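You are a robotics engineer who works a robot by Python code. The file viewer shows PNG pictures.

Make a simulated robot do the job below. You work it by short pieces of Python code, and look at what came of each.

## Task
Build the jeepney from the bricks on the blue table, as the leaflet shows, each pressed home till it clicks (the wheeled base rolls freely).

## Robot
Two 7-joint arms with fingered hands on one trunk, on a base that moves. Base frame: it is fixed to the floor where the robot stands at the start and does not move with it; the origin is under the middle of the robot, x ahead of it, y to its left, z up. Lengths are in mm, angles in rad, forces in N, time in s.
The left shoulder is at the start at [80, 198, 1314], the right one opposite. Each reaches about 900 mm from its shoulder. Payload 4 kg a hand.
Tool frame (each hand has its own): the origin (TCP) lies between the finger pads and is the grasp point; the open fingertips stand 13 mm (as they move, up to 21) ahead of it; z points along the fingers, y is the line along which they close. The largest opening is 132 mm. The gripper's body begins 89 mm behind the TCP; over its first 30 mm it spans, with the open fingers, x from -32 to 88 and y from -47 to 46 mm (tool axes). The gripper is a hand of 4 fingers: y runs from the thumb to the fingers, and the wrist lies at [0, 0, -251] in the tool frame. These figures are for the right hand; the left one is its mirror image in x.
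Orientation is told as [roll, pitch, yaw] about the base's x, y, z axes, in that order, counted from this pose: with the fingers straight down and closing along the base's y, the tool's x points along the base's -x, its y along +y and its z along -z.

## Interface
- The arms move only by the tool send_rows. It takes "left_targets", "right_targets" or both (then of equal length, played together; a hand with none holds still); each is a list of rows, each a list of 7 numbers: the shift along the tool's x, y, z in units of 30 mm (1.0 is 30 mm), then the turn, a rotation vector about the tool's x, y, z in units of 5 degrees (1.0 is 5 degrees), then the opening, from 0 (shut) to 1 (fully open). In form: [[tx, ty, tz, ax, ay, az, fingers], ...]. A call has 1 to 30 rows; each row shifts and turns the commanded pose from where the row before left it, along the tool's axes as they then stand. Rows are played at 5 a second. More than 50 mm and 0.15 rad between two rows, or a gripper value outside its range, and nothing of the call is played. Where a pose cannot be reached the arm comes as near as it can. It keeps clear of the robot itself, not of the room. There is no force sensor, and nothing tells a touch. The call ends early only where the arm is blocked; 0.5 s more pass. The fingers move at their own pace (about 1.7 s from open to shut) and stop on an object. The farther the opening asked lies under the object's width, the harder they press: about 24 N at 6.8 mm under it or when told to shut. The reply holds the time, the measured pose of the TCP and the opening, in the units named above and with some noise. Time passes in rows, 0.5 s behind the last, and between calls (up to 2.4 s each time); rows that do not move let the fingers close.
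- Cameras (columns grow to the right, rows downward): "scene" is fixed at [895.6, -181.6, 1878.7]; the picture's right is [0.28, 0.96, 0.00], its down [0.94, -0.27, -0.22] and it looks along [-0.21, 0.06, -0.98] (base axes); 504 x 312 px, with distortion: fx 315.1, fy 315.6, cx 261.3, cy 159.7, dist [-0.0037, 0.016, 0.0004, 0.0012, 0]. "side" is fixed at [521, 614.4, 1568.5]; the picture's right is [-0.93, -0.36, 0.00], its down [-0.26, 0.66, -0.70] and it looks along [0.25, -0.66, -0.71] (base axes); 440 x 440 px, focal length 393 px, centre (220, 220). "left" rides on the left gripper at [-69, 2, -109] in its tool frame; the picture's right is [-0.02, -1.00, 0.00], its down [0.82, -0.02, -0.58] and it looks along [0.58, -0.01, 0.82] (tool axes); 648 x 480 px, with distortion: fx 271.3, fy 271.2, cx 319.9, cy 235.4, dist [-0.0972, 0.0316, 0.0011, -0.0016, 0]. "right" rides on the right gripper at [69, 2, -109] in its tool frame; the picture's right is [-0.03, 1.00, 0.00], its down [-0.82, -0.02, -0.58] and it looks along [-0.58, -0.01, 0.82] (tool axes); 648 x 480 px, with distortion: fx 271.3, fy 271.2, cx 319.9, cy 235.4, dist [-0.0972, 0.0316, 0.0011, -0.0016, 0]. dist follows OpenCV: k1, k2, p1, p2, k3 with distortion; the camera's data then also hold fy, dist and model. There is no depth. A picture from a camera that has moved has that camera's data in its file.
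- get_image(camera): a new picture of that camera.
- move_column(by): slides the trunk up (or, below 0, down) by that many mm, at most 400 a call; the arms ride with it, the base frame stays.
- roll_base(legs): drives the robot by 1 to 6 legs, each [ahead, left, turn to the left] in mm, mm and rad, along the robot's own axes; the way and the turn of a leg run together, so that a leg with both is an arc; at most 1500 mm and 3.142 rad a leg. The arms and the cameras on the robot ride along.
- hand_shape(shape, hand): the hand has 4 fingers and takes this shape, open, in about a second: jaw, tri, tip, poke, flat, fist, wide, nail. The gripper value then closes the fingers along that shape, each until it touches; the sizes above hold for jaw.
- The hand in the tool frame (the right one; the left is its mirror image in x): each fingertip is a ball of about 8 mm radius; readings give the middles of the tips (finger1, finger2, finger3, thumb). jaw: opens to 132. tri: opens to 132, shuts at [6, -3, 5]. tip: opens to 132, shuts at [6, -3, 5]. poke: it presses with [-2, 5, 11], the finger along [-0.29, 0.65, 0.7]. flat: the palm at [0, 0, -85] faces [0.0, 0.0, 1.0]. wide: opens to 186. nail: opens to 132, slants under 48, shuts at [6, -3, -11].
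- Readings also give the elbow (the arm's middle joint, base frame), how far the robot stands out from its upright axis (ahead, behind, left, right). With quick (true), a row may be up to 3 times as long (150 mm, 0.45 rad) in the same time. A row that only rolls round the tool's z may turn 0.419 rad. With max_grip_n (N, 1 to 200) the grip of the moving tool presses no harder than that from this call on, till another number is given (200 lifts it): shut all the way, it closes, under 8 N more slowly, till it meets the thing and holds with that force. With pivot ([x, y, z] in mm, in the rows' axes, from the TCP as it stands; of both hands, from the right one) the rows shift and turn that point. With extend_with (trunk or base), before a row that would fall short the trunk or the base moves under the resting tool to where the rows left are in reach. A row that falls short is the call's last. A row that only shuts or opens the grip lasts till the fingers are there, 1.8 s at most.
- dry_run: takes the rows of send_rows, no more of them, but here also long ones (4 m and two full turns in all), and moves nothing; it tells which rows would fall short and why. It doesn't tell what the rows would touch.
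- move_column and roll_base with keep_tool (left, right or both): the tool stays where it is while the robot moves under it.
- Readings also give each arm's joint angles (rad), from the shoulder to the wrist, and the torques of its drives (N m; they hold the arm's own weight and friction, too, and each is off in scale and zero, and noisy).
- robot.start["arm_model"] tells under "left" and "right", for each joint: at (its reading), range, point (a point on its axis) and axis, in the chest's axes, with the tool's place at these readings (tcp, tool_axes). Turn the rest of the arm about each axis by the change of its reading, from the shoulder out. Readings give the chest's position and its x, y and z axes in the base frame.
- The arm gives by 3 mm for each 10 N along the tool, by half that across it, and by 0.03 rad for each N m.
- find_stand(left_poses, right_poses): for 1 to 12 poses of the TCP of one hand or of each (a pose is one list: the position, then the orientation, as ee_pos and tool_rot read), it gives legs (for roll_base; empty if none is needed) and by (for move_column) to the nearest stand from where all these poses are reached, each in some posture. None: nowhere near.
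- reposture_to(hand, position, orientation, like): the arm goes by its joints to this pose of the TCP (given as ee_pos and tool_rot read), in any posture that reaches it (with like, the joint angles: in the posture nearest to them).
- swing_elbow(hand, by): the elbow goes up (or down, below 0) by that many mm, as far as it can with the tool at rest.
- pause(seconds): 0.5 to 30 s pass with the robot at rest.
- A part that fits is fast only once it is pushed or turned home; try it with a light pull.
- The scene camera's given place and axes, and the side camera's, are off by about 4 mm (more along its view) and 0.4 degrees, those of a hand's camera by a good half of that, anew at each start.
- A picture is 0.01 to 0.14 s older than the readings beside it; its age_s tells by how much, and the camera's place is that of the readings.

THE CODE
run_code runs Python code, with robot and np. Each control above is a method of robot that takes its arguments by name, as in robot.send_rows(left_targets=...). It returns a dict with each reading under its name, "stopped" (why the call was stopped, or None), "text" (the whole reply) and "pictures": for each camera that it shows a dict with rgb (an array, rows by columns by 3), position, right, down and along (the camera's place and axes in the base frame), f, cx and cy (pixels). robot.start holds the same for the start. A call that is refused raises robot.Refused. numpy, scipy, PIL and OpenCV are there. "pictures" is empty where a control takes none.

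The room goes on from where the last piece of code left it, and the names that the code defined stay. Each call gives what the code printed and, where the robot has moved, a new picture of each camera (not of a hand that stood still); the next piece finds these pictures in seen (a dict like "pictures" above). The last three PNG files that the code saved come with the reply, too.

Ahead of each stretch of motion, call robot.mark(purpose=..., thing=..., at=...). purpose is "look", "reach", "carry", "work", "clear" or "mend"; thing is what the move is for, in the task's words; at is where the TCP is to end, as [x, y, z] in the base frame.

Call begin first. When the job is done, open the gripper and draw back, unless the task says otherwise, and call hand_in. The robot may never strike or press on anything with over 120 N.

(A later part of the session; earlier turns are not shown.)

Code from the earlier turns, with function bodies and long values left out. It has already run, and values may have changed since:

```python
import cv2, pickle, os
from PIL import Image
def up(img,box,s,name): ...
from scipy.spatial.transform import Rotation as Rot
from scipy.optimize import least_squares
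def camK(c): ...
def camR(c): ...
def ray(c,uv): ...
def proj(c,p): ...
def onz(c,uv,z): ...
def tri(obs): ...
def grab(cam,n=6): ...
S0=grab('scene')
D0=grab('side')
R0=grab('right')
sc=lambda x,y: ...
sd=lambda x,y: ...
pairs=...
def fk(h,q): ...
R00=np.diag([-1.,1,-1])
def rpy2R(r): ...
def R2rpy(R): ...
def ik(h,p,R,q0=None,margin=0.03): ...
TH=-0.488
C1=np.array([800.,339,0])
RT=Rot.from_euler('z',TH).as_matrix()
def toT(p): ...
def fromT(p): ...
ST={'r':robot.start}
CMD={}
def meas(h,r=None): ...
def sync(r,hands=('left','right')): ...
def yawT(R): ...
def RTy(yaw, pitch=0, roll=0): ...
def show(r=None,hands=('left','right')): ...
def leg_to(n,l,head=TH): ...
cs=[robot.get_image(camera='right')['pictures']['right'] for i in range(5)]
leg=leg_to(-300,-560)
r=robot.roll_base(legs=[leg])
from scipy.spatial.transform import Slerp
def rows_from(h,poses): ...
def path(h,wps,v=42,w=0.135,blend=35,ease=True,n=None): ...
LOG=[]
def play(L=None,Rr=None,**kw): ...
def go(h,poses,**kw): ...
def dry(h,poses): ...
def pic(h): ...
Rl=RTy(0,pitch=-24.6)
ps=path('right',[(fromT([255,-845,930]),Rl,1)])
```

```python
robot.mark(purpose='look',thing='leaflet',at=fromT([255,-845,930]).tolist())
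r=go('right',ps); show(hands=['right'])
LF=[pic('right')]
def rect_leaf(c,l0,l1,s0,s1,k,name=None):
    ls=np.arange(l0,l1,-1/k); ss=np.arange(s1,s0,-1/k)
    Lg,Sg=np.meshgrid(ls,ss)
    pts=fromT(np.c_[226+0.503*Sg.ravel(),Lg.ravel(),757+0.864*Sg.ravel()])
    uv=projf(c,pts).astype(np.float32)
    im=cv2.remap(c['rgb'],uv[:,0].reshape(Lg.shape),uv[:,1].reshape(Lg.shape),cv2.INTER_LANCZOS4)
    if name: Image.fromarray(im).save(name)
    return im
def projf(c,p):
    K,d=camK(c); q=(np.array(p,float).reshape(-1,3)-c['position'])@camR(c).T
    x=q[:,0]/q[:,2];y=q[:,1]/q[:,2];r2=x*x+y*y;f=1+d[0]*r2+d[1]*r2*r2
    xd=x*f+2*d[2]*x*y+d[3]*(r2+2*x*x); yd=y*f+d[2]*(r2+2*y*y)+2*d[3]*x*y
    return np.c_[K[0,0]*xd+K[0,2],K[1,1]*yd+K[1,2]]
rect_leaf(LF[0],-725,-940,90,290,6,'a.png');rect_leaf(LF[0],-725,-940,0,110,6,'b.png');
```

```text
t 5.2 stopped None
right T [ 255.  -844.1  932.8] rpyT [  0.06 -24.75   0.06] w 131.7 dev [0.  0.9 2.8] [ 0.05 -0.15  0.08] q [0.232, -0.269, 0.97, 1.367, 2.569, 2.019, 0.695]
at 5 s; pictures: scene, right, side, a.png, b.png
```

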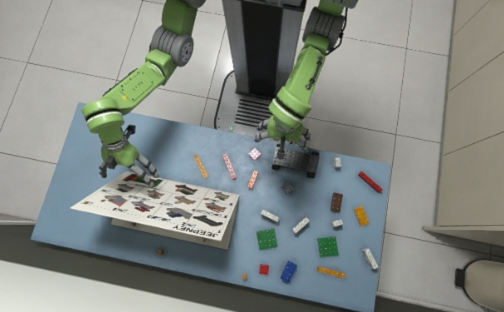

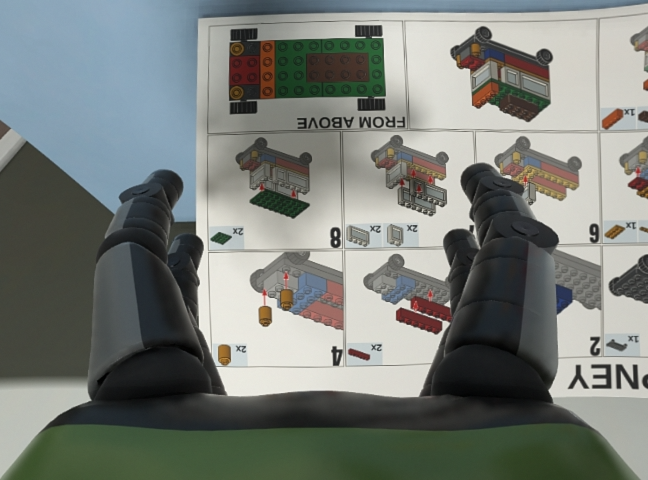

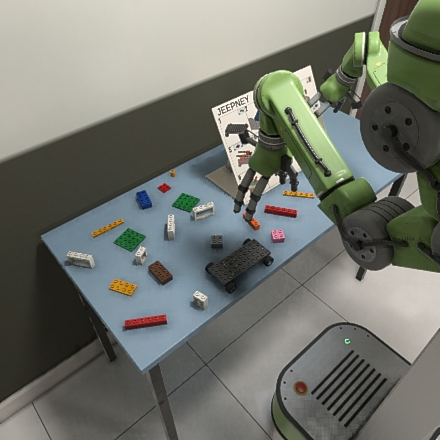

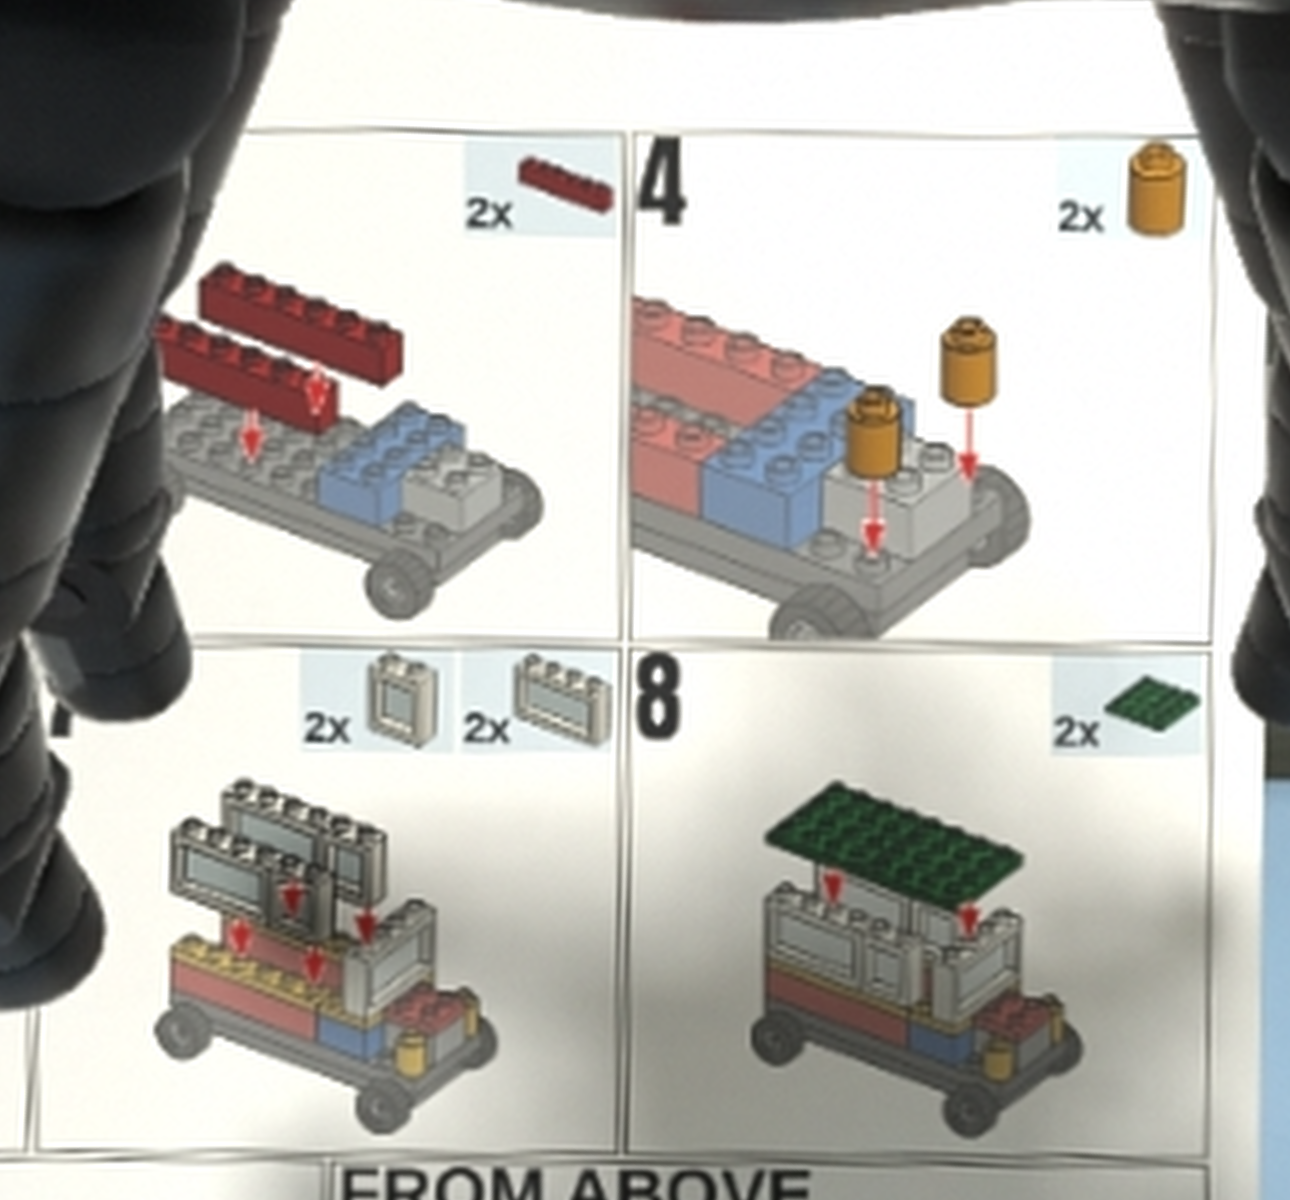

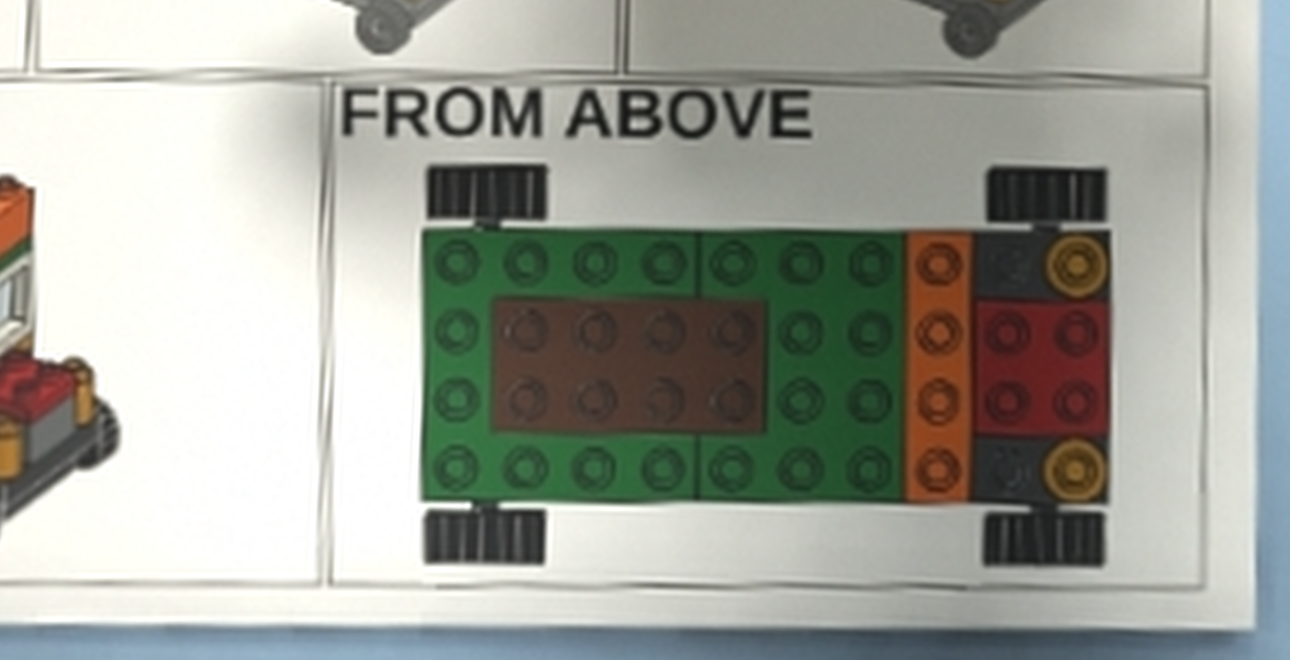

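```python
robot.mark(purpose='look',thing='leaflet',at=fromT([255,-622,930]).tolist())
r=go('right',path('right',[(fromT([255,-622,930]),Rl,1)])); show(hands=['right']); print(r['chest position'],r['chest axes'],r['trunk travel left (down, up)'])
LF.append(pic('right'))
rect_leaf(LF[1],-515,-730,90,290,6.5,'a.png');rect_leaf(LF[1],-515,-790,0,110,6,'b.png');
```

```text
t 7.7 stopped None
right T [ 253.8 -621.6  931.6] rpyT [  0.06 -24.75   0.06] w 131.7 dev [-1.2  0.4  1.6] [ 0.05 -0.15  0.08] q [-0.356, -0.187, 0.901, 1.358, 2.313, 2.04, 1.199]
[273.3, -16.9, 1313.8] [[0.8834, -0.4687, -0.0014], [0.4687, 0.8834, -0.0003], [0.0014, -0.0004, 1.0]] [-724.0, 116.0]
at 8 s; pictures: scene, right, side, a.png, b.png
```

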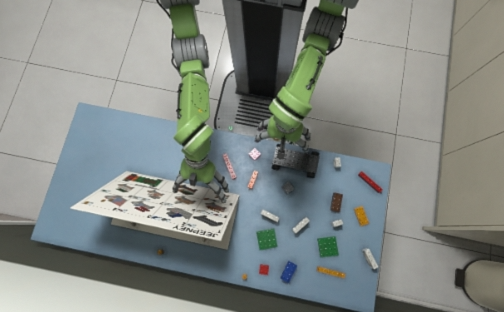

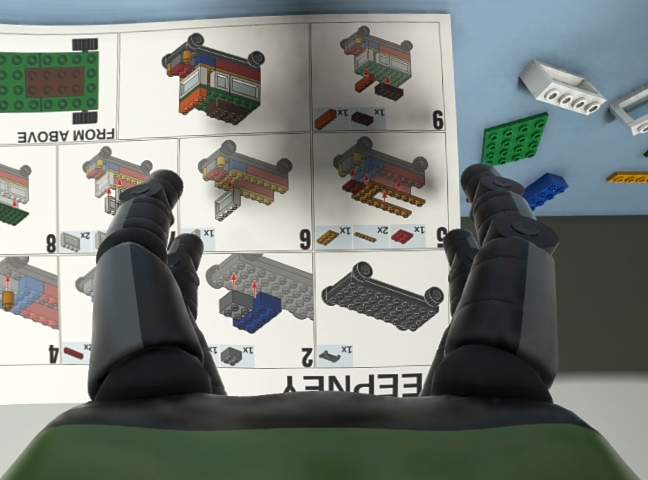

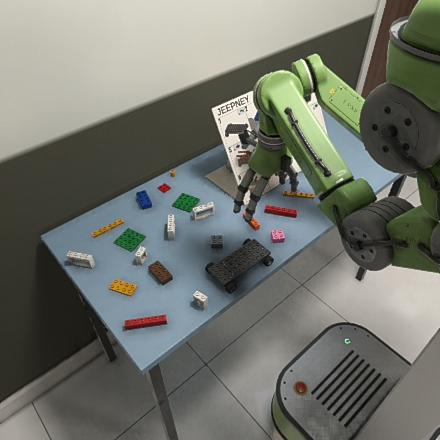

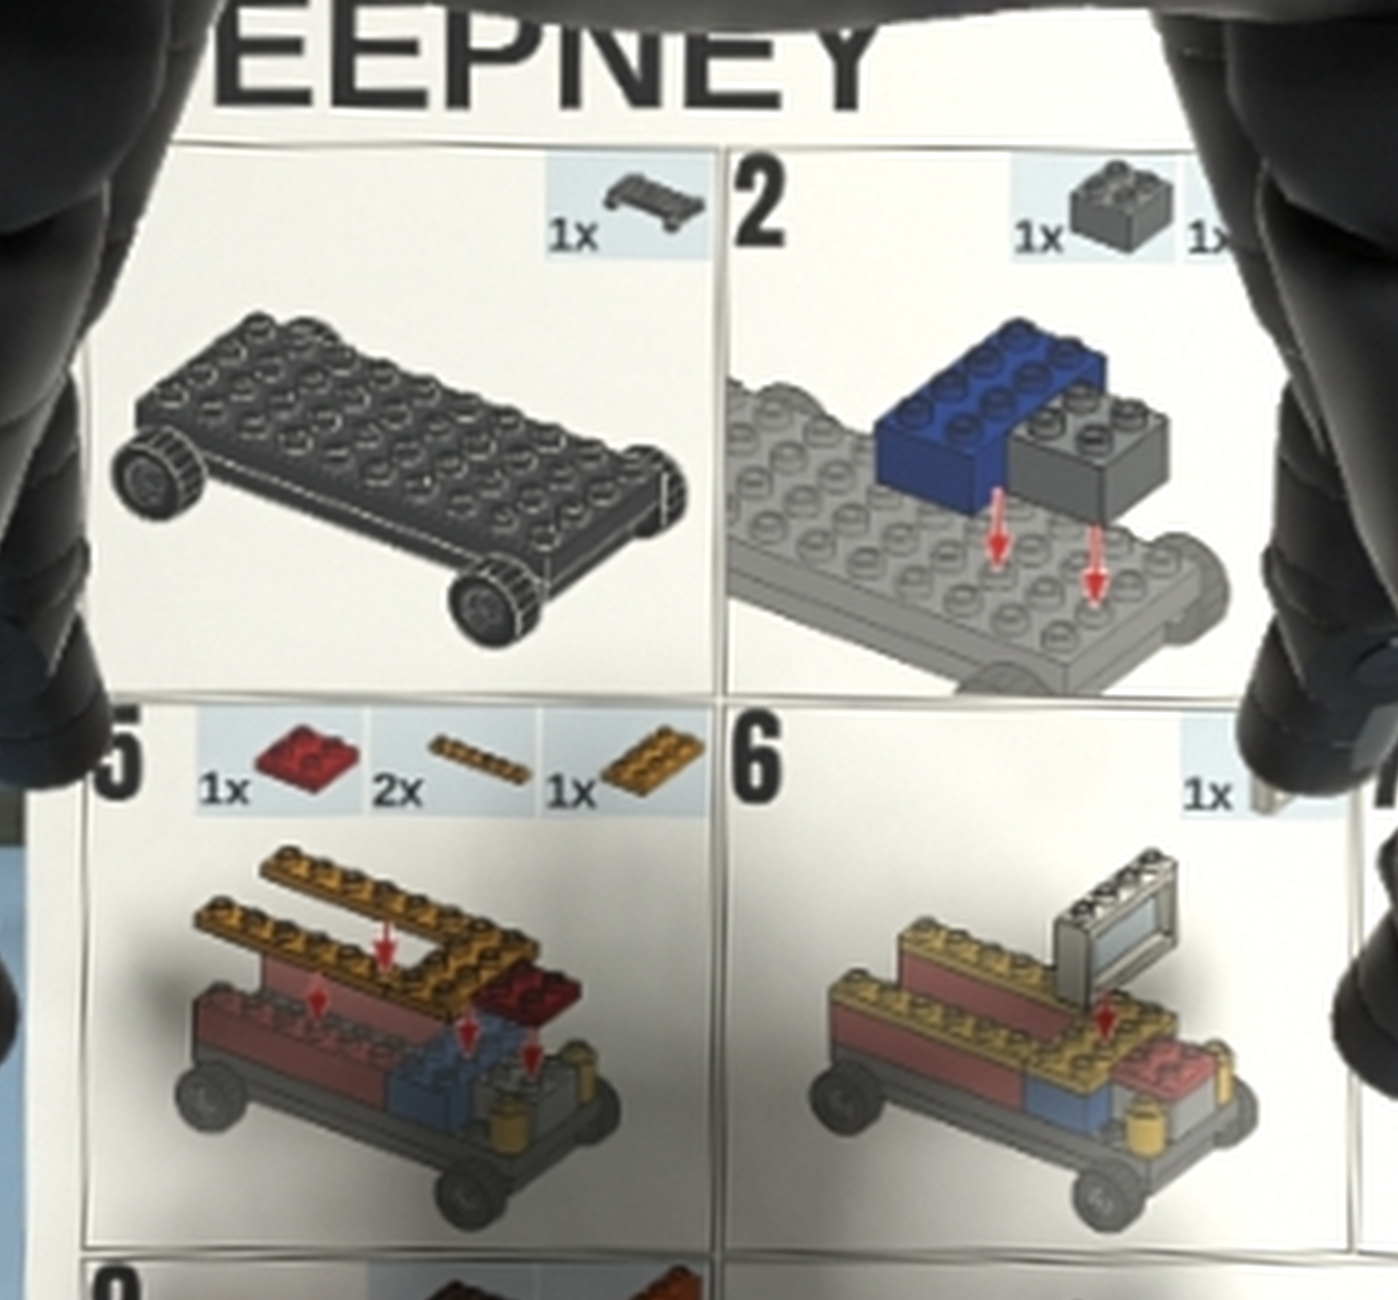

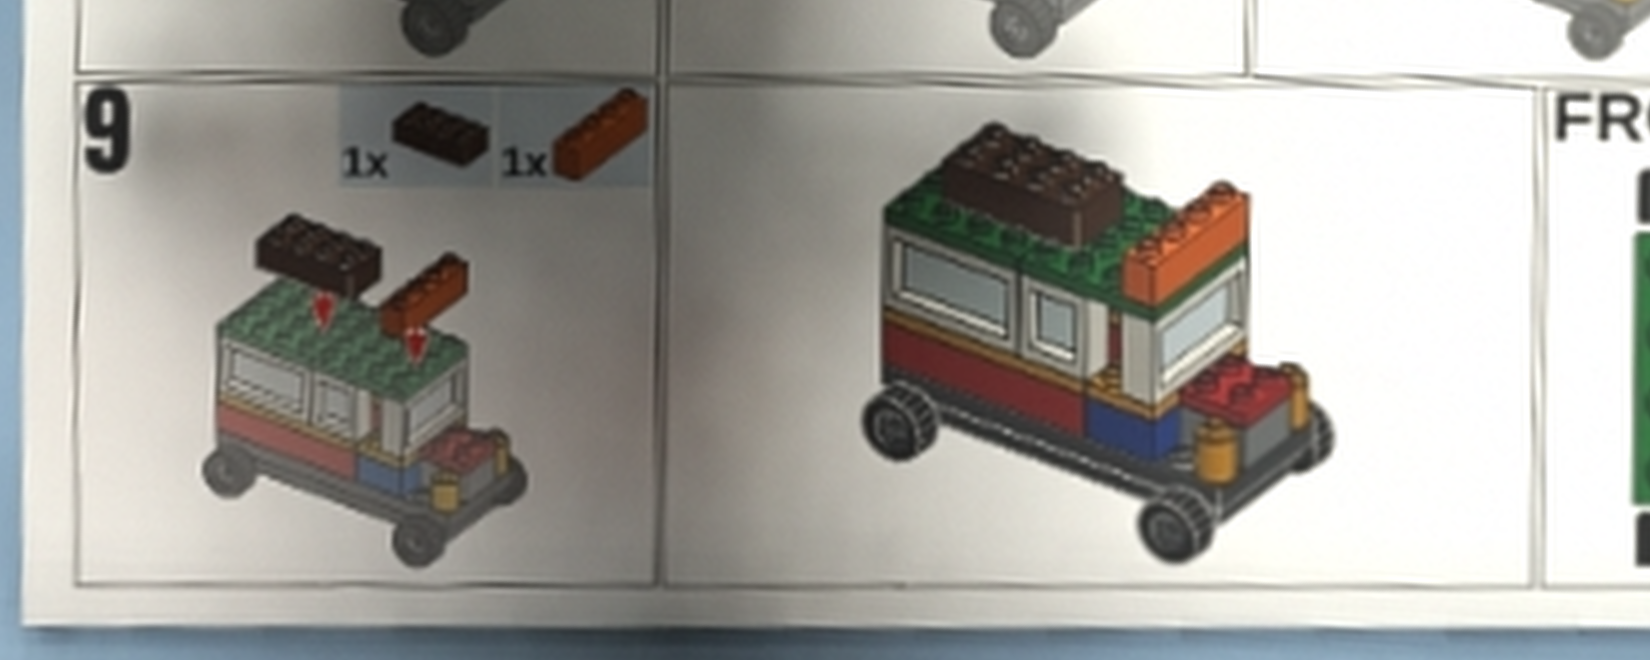

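```python
pickle.dump(dict(LF=LF,S0=S0,D0=D0,R0=R0),open('keep0.pkl','wb'))
L1=pic('left')
lg=leg_to(-160,-340); print(lg)
robot.mark(purpose='reach',thing='blue 2x4 brick',at=fromT([392,-406,861]).tolist())
r=robot.roll_base(legs=[[0,lg[1],0],[lg[0],0,0]]); sync(r); show(); print(toT(r['robot x, y, heading'][:2]+[0]),r['robot x, y, heading'],r['stands out'])
R2=pic('right'); L2=pic('left')
up(R2['rgb'],(100,0,648,400),2.5,'a.png'); up(L2['rgb'],(0,0,648,300),2.5,'b.png')
```

```text
[138.0447008576604, 216.26068543482245, -0.0010000000000000009]
t 11.1 stopped None
left T [ 196.9 -194.4  968.4] rpyT [ 0.    0.06 -0.11] w 132.2 dev [0. 0. 0.] [0. 0. 0.] q [-0.168, -0.991, 1.665, 1.372, 1.906, 2.798, -2.637]
right T [ 392.9 -405.5  929.3] rpyT [  0.   -24.69  -0.17] w 131.7 dev [0. 0. 0.] [0. 0. 0.] q [-0.356, -0.187, 0.899, 1.358, 2.314, 2.039, 1.201]
[-161.44676633 -345.30230471    0.        ] [495.5, 109.7, -0.492] [585.0, 275.0, 282.0, 285.0]
at 11 s; pictures: scene, right, left, side, a.png, b.png
```

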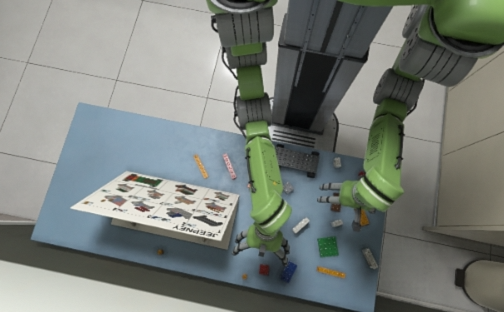

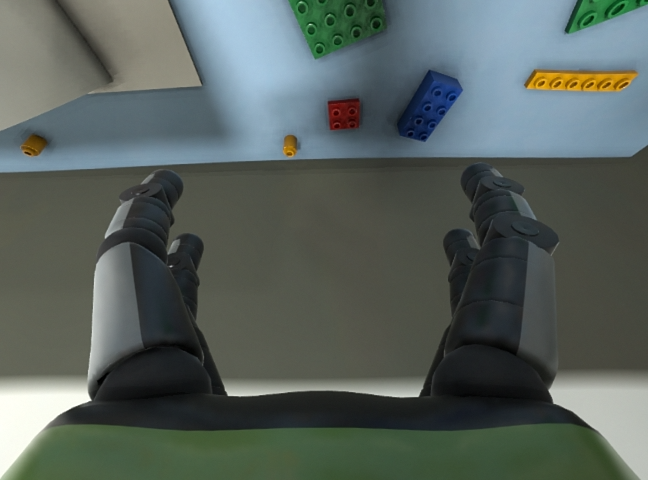

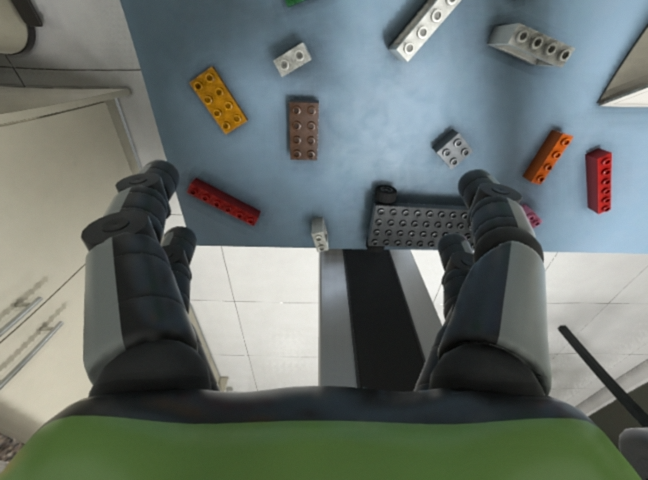

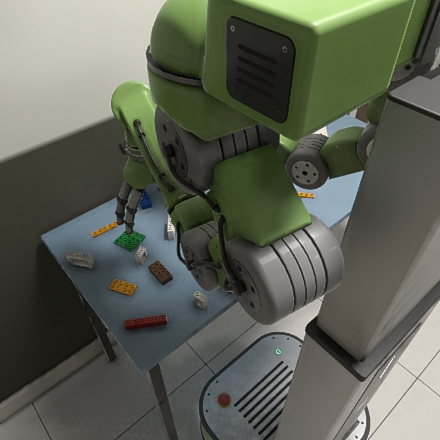

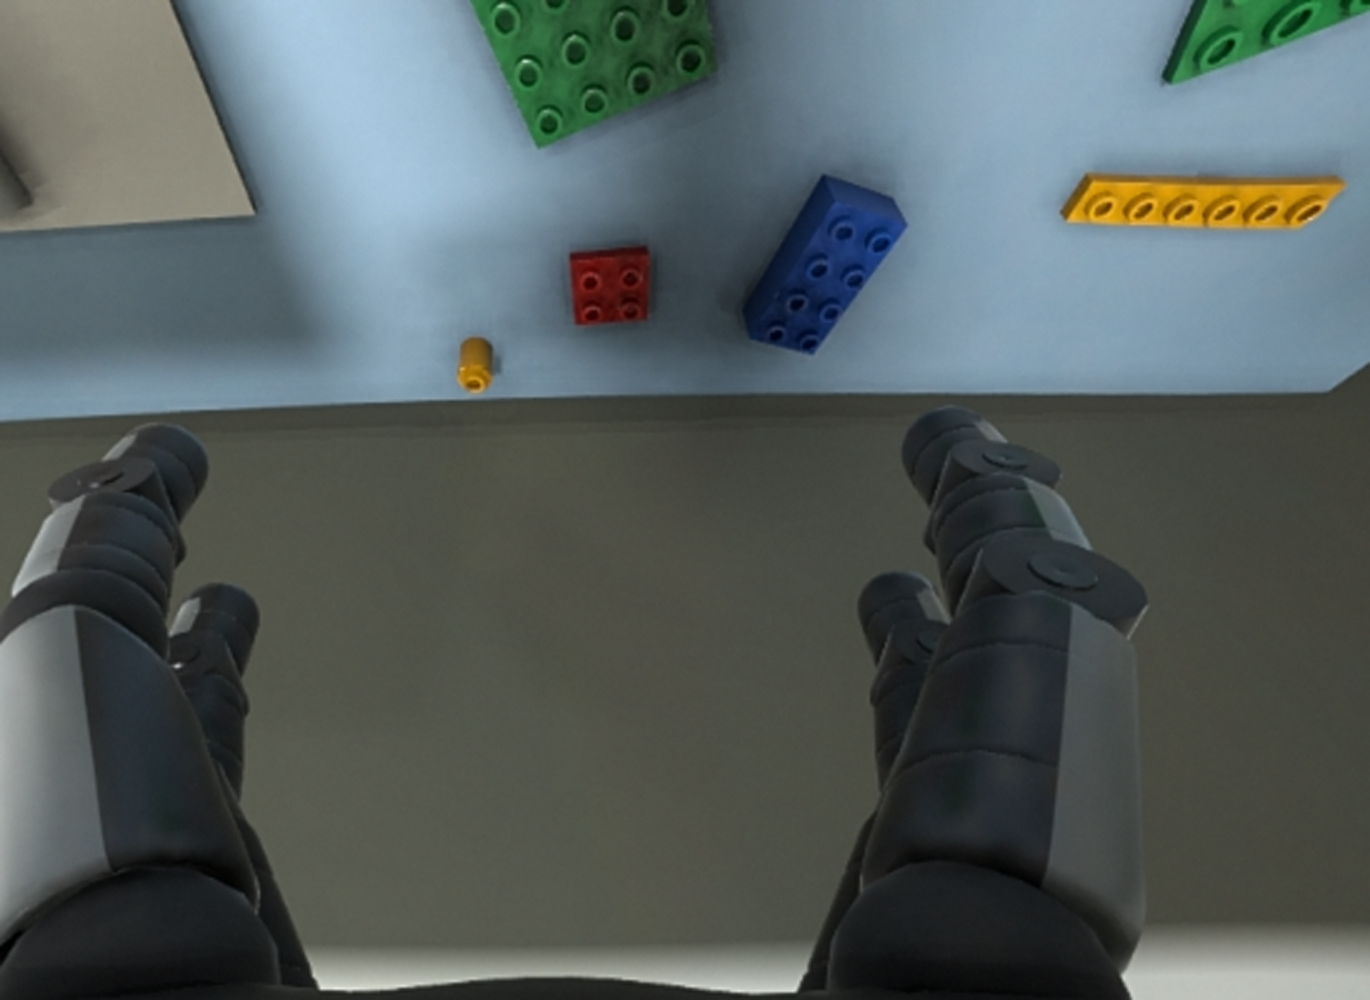

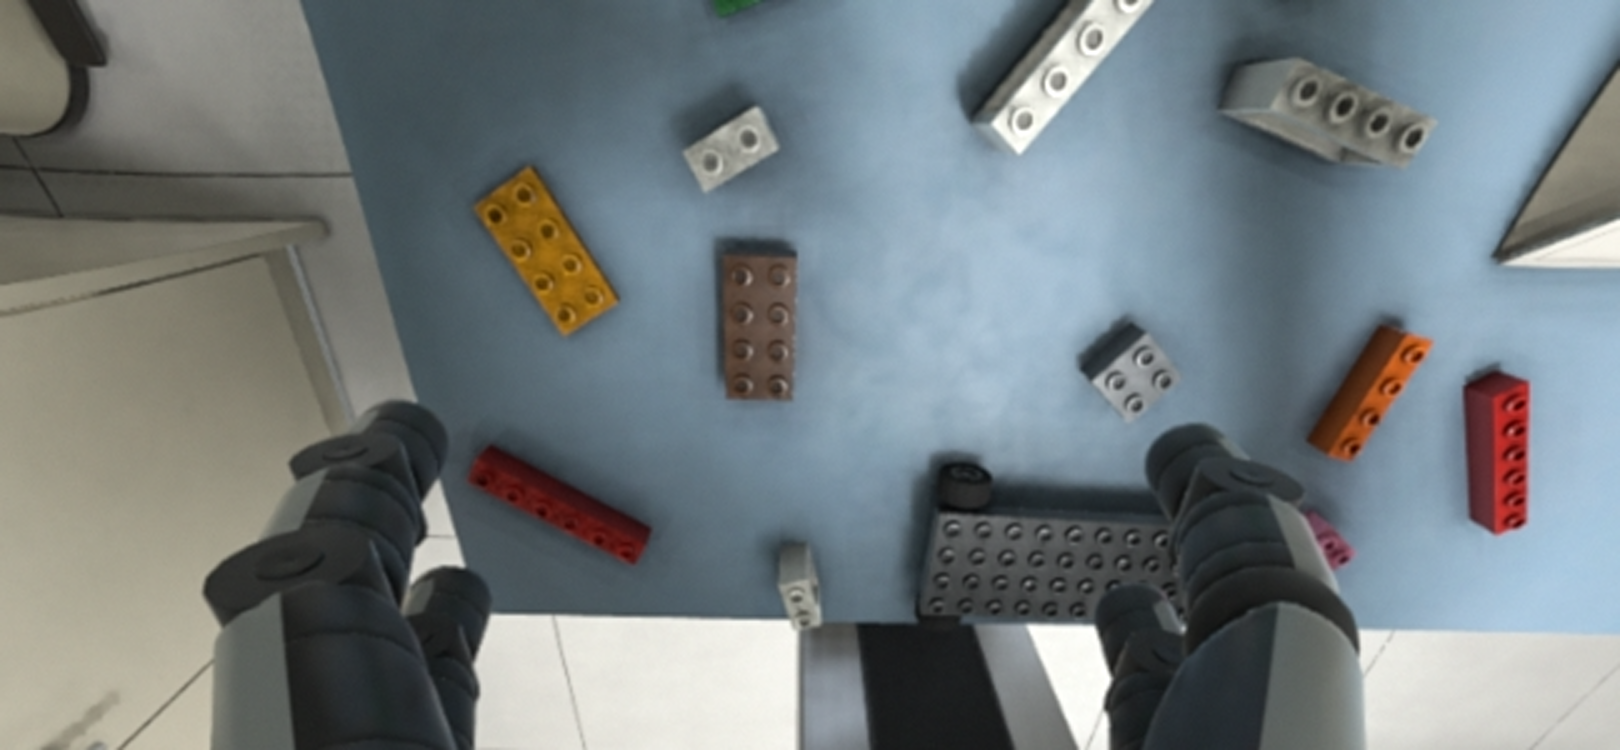

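```python
from scipy.ndimage import map_coordinates, gaussian_filter
CAL={'left':np.zeros(6),'right':np.zeros(6)}
def camT(c,h=None,cal=None):
    # camera in the table frame, with mount correction (camera axes)
    d=dict(c); R=camR(c)@RT; p=toT(c['position'])
    u,_,vt=np.linalg.svd(R); R=u@vt
    h=h or c.get('hand')
    if h:
        k=CAL[h] if cal is None else cal
        p=p+k[:3]@R; R=Rot.from_rotvec(k[3:]).as_matrix().T@R
    d['position']=p; d['right'],d['down'],d['along']=R
    return d
def tag(c,h): c=dict(c); c['hand']=h; return c
def pic(h):
    c=tag(robot.get_image(camera=h)['pictures'][h],h); p,R=meas(h); c['tcp']=toT(p); c['Rt']=RT.T@R; c['w']=ST['r'][h+'_gripper_width']; c['tips']=ST['r'][h+'_fingertips']; c['t']=ST['r']['clock']; return c
R0=tag(R0,'right');R2=tag(R2,'right');L1=tag(L1,'left');L2=tag(L2,'left');LF=[tag(c,'right') for c in LF]
DIM=dict(p=16.0,gap=0.2,rs=4.8,hs=3.4,rh=3.0)
def poseR(x): return Rot.from_euler('xyz',np.radians([x[4],x[5],x[3]])).as_matrix()
def model_edges(nx,ny,h,camloc,dim=None,studs=True,bottom=True,step=2.5,hole=False):
    """points, tangents, kind in the brick frame (origin: middle of top face); nx along brick x"""
    D=dim or DIM; a=nx*D['p']/2-D['gap']; b=ny*D['p']/2-D['gap']
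    Pp=[];Tt=[];Kk=[]
    def seg(p,q,k):
        p=np.array(p,float);q=np.array(q,float);L=np.linalg.norm(q-p); n=max(2,int(round(np.round(L/3.2)*3.2/step)))
        for t in np.linspace(1.5/L,1-1.5/L,n): Pp.append(p+(q-p)*t);Tt.append((q-p)/L);Kk.append(k)
    if nx==0:
        r=D.get('rl',7.6); az=np.arctan2(camloc[1],camloc[0])
        for t in np.linspace(0,2*np.pi,20,endpoint=False):
            Pp.append([r*np.cos(t),r*np.sin(t),0]);Tt.append([-np.sin(t),np.cos(t),0]);Kk.append(0)
        if bottom:
            for t in az+np.linspace(-1.2,1.2,9):
                Pp.append([r*np.cos(t),r*np.sin(t),-h]);Tt.append([-np.sin(t),np.cos(t),0]);Kk.append(1)
        dd=np.arccos(min(1,r/np.hypot(*camloc[:2])))
        for t in (az+dd,az-dd): seg([r*np.cos(t),r*np.sin(t),0],[r*np.cos(t),r*np.sin(t),-h],2)
        cen=[(0,0)]
    else:
        cs=[(a,b),(-a,b),(-a,-b),(a,-b)]; vis=[camloc[1]>b+3,camloc[0]<-a-3,camloc[1]<-b-3,camloc[0]>a+3]
        for i in range(4):
            p,q=cs[i],cs[(i+1)%4]; seg((*p,0),(*q,0),0)
            if vis[i] and bottom: seg((*p,-h),(*q,-h),1)
            if (vis[i] or vis[i-1]) and h>4: seg((*p,0),(*p,-h),2)
        cen=[((i-(nx-1)/2)*D['p'],(j-(ny-1)/2)*D['p']) for i in range(nx) for j in range(ny)]
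    if studs:
        for cx,cy in cen:
            for t in np.linspace(0,2*np.pi,12,endpoint=False):
                Pp.append([cx+D['rs']*np.cos(t),cy+D['rs']*np.sin(t),D['hs']]);Tt.append([-np.sin(t),np.cos(t),0]);Kk.append(3)
                if hole:
                    Pp.append([cx+D['rh']*np.cos(t),cy+D['rh']*np.sin(t),D['hs']]);Tt.append([-np.sin(t),np.cos(t),0]);Kk.append(4)
    return np.array(Pp,float),np.array(Tt,float),np.array(Kk)
def gray3(c):
    if 'g3' not in c:
        im=np.sqrt(c['rgb'].astype(np.float32)/255)*255
        c['g3']=np.stack([gaussian_filter(im[...,k],0.5) for k in range(3)],-1)
    return c['g3']
def sample(g,uv):
    return np.stack([map_coordinates(g[...,k],[uv[...,1],uv[...,0]],order=1,mode='nearest') for k in range(3)],-1)
def search(c,ct,W,Tw,rng):
    uv=projf(ct,W); t=projf(ct,W+0.1*Tw)-uv; t/=np.linalg.norm(t,axis=1,keepdims=True)+1e-9; n=np.c_[-t[:,1],t[:,0]]
    s=np.arange(-rng-0.75,rng+0.751,0.25); g=gray3(c)
    prof=sum(sample(g,uv[:,None]+n[:,None]*s[None,:,None]+t[:,None]*o) for o in (-0.7,0,0.7))/3
    gr=np.linalg.norm(prof[:,4:]-prof[:,:-4],axis=-1); ss=s[2:-2]
    sc_=gr*np.exp(-0.5*(ss/(rng*0.9))**2); loc=(gr[:,1:-1]>=gr[:,:-2])&(gr[:,1:-1]>=gr[:,2:])
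    i=np.argmax(sc_[:,1:-1]*loc,1)+1; k=np.arange(len(i))
    y0,y1,y2=gr[k,i-1],gr[k,i],gr[k,i+1]; off=ss[i]+0.25*np.clip(0.5*(y0-y2)/np.minimum(y0-2*y1+y2,-1e-6),-.5,.5)
    H,Wd=g.shape[:2]
    w=np.clip((y1-3)/10,0,1)*loc[k,i-1]*(uv[:,0]>3)&1 if False else np.clip((y1-3)/10,0,1)*loc[k,i-1]*((uv[:,0]>3)&(uv[:,0]<Wd-4)&(uv[:,1]>3)&(uv[:,1]<H-4))
    if c.get('mask') is not None:
        w=w*(~c['mask'][np.clip(uv[:,1].round().astype(int),0,H-1),np.clip(uv[:,0].round().astype(int),0,Wd-1)])
    return uv+n*off[:,None],n,w
def fit(cams,spec,x0,free=(0,1,3),rngs=(5,3,2,1.5,1.2),kinds=(0,1,2,3),occ=None,prior=None,ret=False):
    x=np.array(list(x0)+[0]*(6-len(x0)),float); free=list(free); xi=x.copy()
    cts=[camT(c) for c in cams]
    for rng in rngs:
        obs=[]
        for c,ct in zip(cams,cts):
            R=poseR(x); Pm,Tm,Km=model_edges(*spec,R.T@(ct['position']-x[:3]),hole=4 in kinds)
            m=np.isin(Km,kinds if rng<=3 or spec[0]*spec[1]>20 else [k for k in kinds if k<3]); Pm,Tm,Km=Pm[m],Tm[m],Km[m]
            W=Pm@R.T+x[:3]; q,n,w=search(c,ct,W,Tm@R.T,rng)
            if occ is not None: w=w*~occ(ct,W)
            obs.append((ct,Pm,q,n,w,Km))
        def f(v):
            y=x.copy(); y[free]=v; R=poseR(y)
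            r=np.concatenate([w*((projf(ct,Pm@R.T+y[:3])-q)*n).sum(1) for ct,Pm,q,n,w,_ in obs])
            if prior is not None: r=np.r_[r,[(y[k]-xi[k])*s/5 for k,s in prior.items() for _ in range(25)]]
            return r
        s=least_squares(f,x[free],loss='cauchy',f_scale=max(0.3,rng/5)); x[free]=s.x
    ww=np.concatenate([o[4] for o in obs]); rr=s.fun[:len(ww)]
    q=(int((ww>.5).sum()),len(ww),round(float(np.median(np.abs(rr[ww>.5]))),2) if (ww>.5).any() else None)
    return (x,q,obs) if ret else (x,q)
def overlay(c,items,box=None,s=5,name=None,pad=25):
    ct=camT(c); U=[]
    for spec,x in items:
        x=np.array(list(x)+[0]*(6-len(x)),float)
        R=poseR(x); Pm,Tm,Km=model_edges(*spec,R.T@(ct['position']-x[:3]),step=1.5); U.append(projf(ct,Pm@R.T+x[:3]))
    A=np.vstack(U); H,W=c['rgb'].shape[:2]
    box=box or (max(0,int(A[:,0].min())-pad),max(0,int(A[:,1].min())-pad),min(W,int(A[:,0].max())+pad),min(H,int(A[:,1].max())+pad))
    im=cv2.resize(c['rgb'][box[1]:box[3],box[0]:box[2]],None,fx=s,fy=s,interpolation=cv2.INTER_CUBIC)
    im=(255*(im/255.)**0.75).astype(np.uint8)
    for k,u in enumerate(U):
        for p in (u-box[:2]+.5)*s-.5: cv2.circle(im,(int(round(p[0]*4)),int(round(p[1]*4))),5,[(255,0,255),(0,255,0),(0,255,255),(255,255,0)][k%4],-1,cv2.LINE_AA,2)
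    if name: Image.fromarray(im).save(name)
    return im
ZT=752.
HB,HP=19.2,6.4
def guess(c,uvs,z):
    p=onz(camT(c),uvs,z); d=p[1]-p[0]; return [*p.mean(0),np.degrees(np.arctan2(d[1],d[0]))]
l2=lambda x,y:((x+.5)/2.5-.5,(y+.5)/2.5-.5)
r2=lambda x,y:(100+(x+.5)/2.5-.5,(y+.5)/2.5-.5)
OB={}
OB['brown']=[(4,2,HB),guess(L2,[l2(760,386),l2(760,276)],ZT+HB+3)]
OB['y24']=[(4,2,HP),guess(L2,[l2(580,306),l2(510,204)],ZT+HP+3)]
OB['blue']=[(4,2,HB),guess(R2,[r2(861,237),r2(793,338)],ZT+HB+3)]
OB['y16a']=[(6,1,HP),guess(R2,[r2(1103,208),r2(1308,210)],ZT+HP+3)]
OB['redplate']=[(2,2,HP),guess(R2,[r2(610,280),r2(612,313)],ZT+HP+3)]
OB['grey']=[(2,2,HB),guess(L2,[l2(1125,393),l2(1153,368)],ZT+HB+3)]
OB['orange']=[(4,1,HB),guess(L2,[l2(1352,447),l2(1414,354)],ZT+HB+3)]
OB['redA']=[(6,1,HB),guess(L2,[l2(1515,521),l2(1515,403)],ZT+HB+3)]
OB['redB']=[(6,1,HB),guess(L2,[l2(484,477),l2(628,550)],ZT+HB+3)]
for k,(sp,x) in OB.items():
    x[2]-=3
    c=R2 if k in('blue','y16a','redplate') else L2
    x,q=fit([c],sp,x); x2,q2=fit([c],sp,x,free=(0,1,2,3),rngs=(2,1.5,1.2,1.2)); OB[k][1]=x; print(k,x.round(1),q,x2.round(1),q2)
overlay(L2,[OB[k] for k in('brown','y24')],s=8,name='a.png');overlay(R2,[OB[k] for k in('blue','redplate')],s=8,name='b.png');
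up(L1['rgb'],(165,45,355,170),8,'c.png')
```

```text
brown [ 1.885e+02 -1.780e+02  7.712e+02 -6.000e-01  0.000e+00  0.000e+00] (176, 203, 0.33) [ 186.9 -177.5  763.9   -1.     0.     0. ] (175, 203, 0.25)
y24 [216.4 -84.5 758.4  29.2   0.    0. ] (179, 206, 0.22) [216.  -82.8 753.6  29.4   0.    0. ] (184, 206, 0.18)
blue [ 448.4 -298.8  771.2  -16.1    0.     0. ] (192, 237, 0.35) [ 451.4 -296.7  766.1  -16.4    0.     0. ] (205, 237, 0.21)
y16a [ 422.  -158.7  758.4   87.4    0.     0. ] (190, 213, 0.4) [ 425.2 -152.8  752.    87.8    0.     0. ] (203, 213, 0.42)
redplate [ 459.2 -380.6  758.4    4.     0.     0. ] (106, 119, 0.34) [ 465.2 -380.   749.7    4.4    0.     0. ] (113, 119, 0.21)
grey [ 173.3 -354.5  771.2  -37.6    0.     0. ] (115, 150, 0.42) [ 169.3 -360.5  757.2  -38.7    0.     0. ] (127, 150, 0.29)
orange [ 167.6 -479.9  771.2  -10.1    0.     0. ] (147, 168, 0.49) [ 164.1 -493.8  756.1  -10.2    0.     0. ] (165, 168, 0.2)
redA [ 138.  -572.1  771.2   34.2    0.     0. ] (212, 228, 0.55) [ 133.8 -585.8  759.6   34.     0.     0. ] (220, 228, 0.24)
redB [  93.4  -73.6  771.2 -121.3    0.     0. ] (171, 214, 0.51) [  89.2  -69.   762.5 -121.2    0.     0. ] (185, 214, 0.28)
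at 11 s; pictures: a.png, b.png, c.png
```

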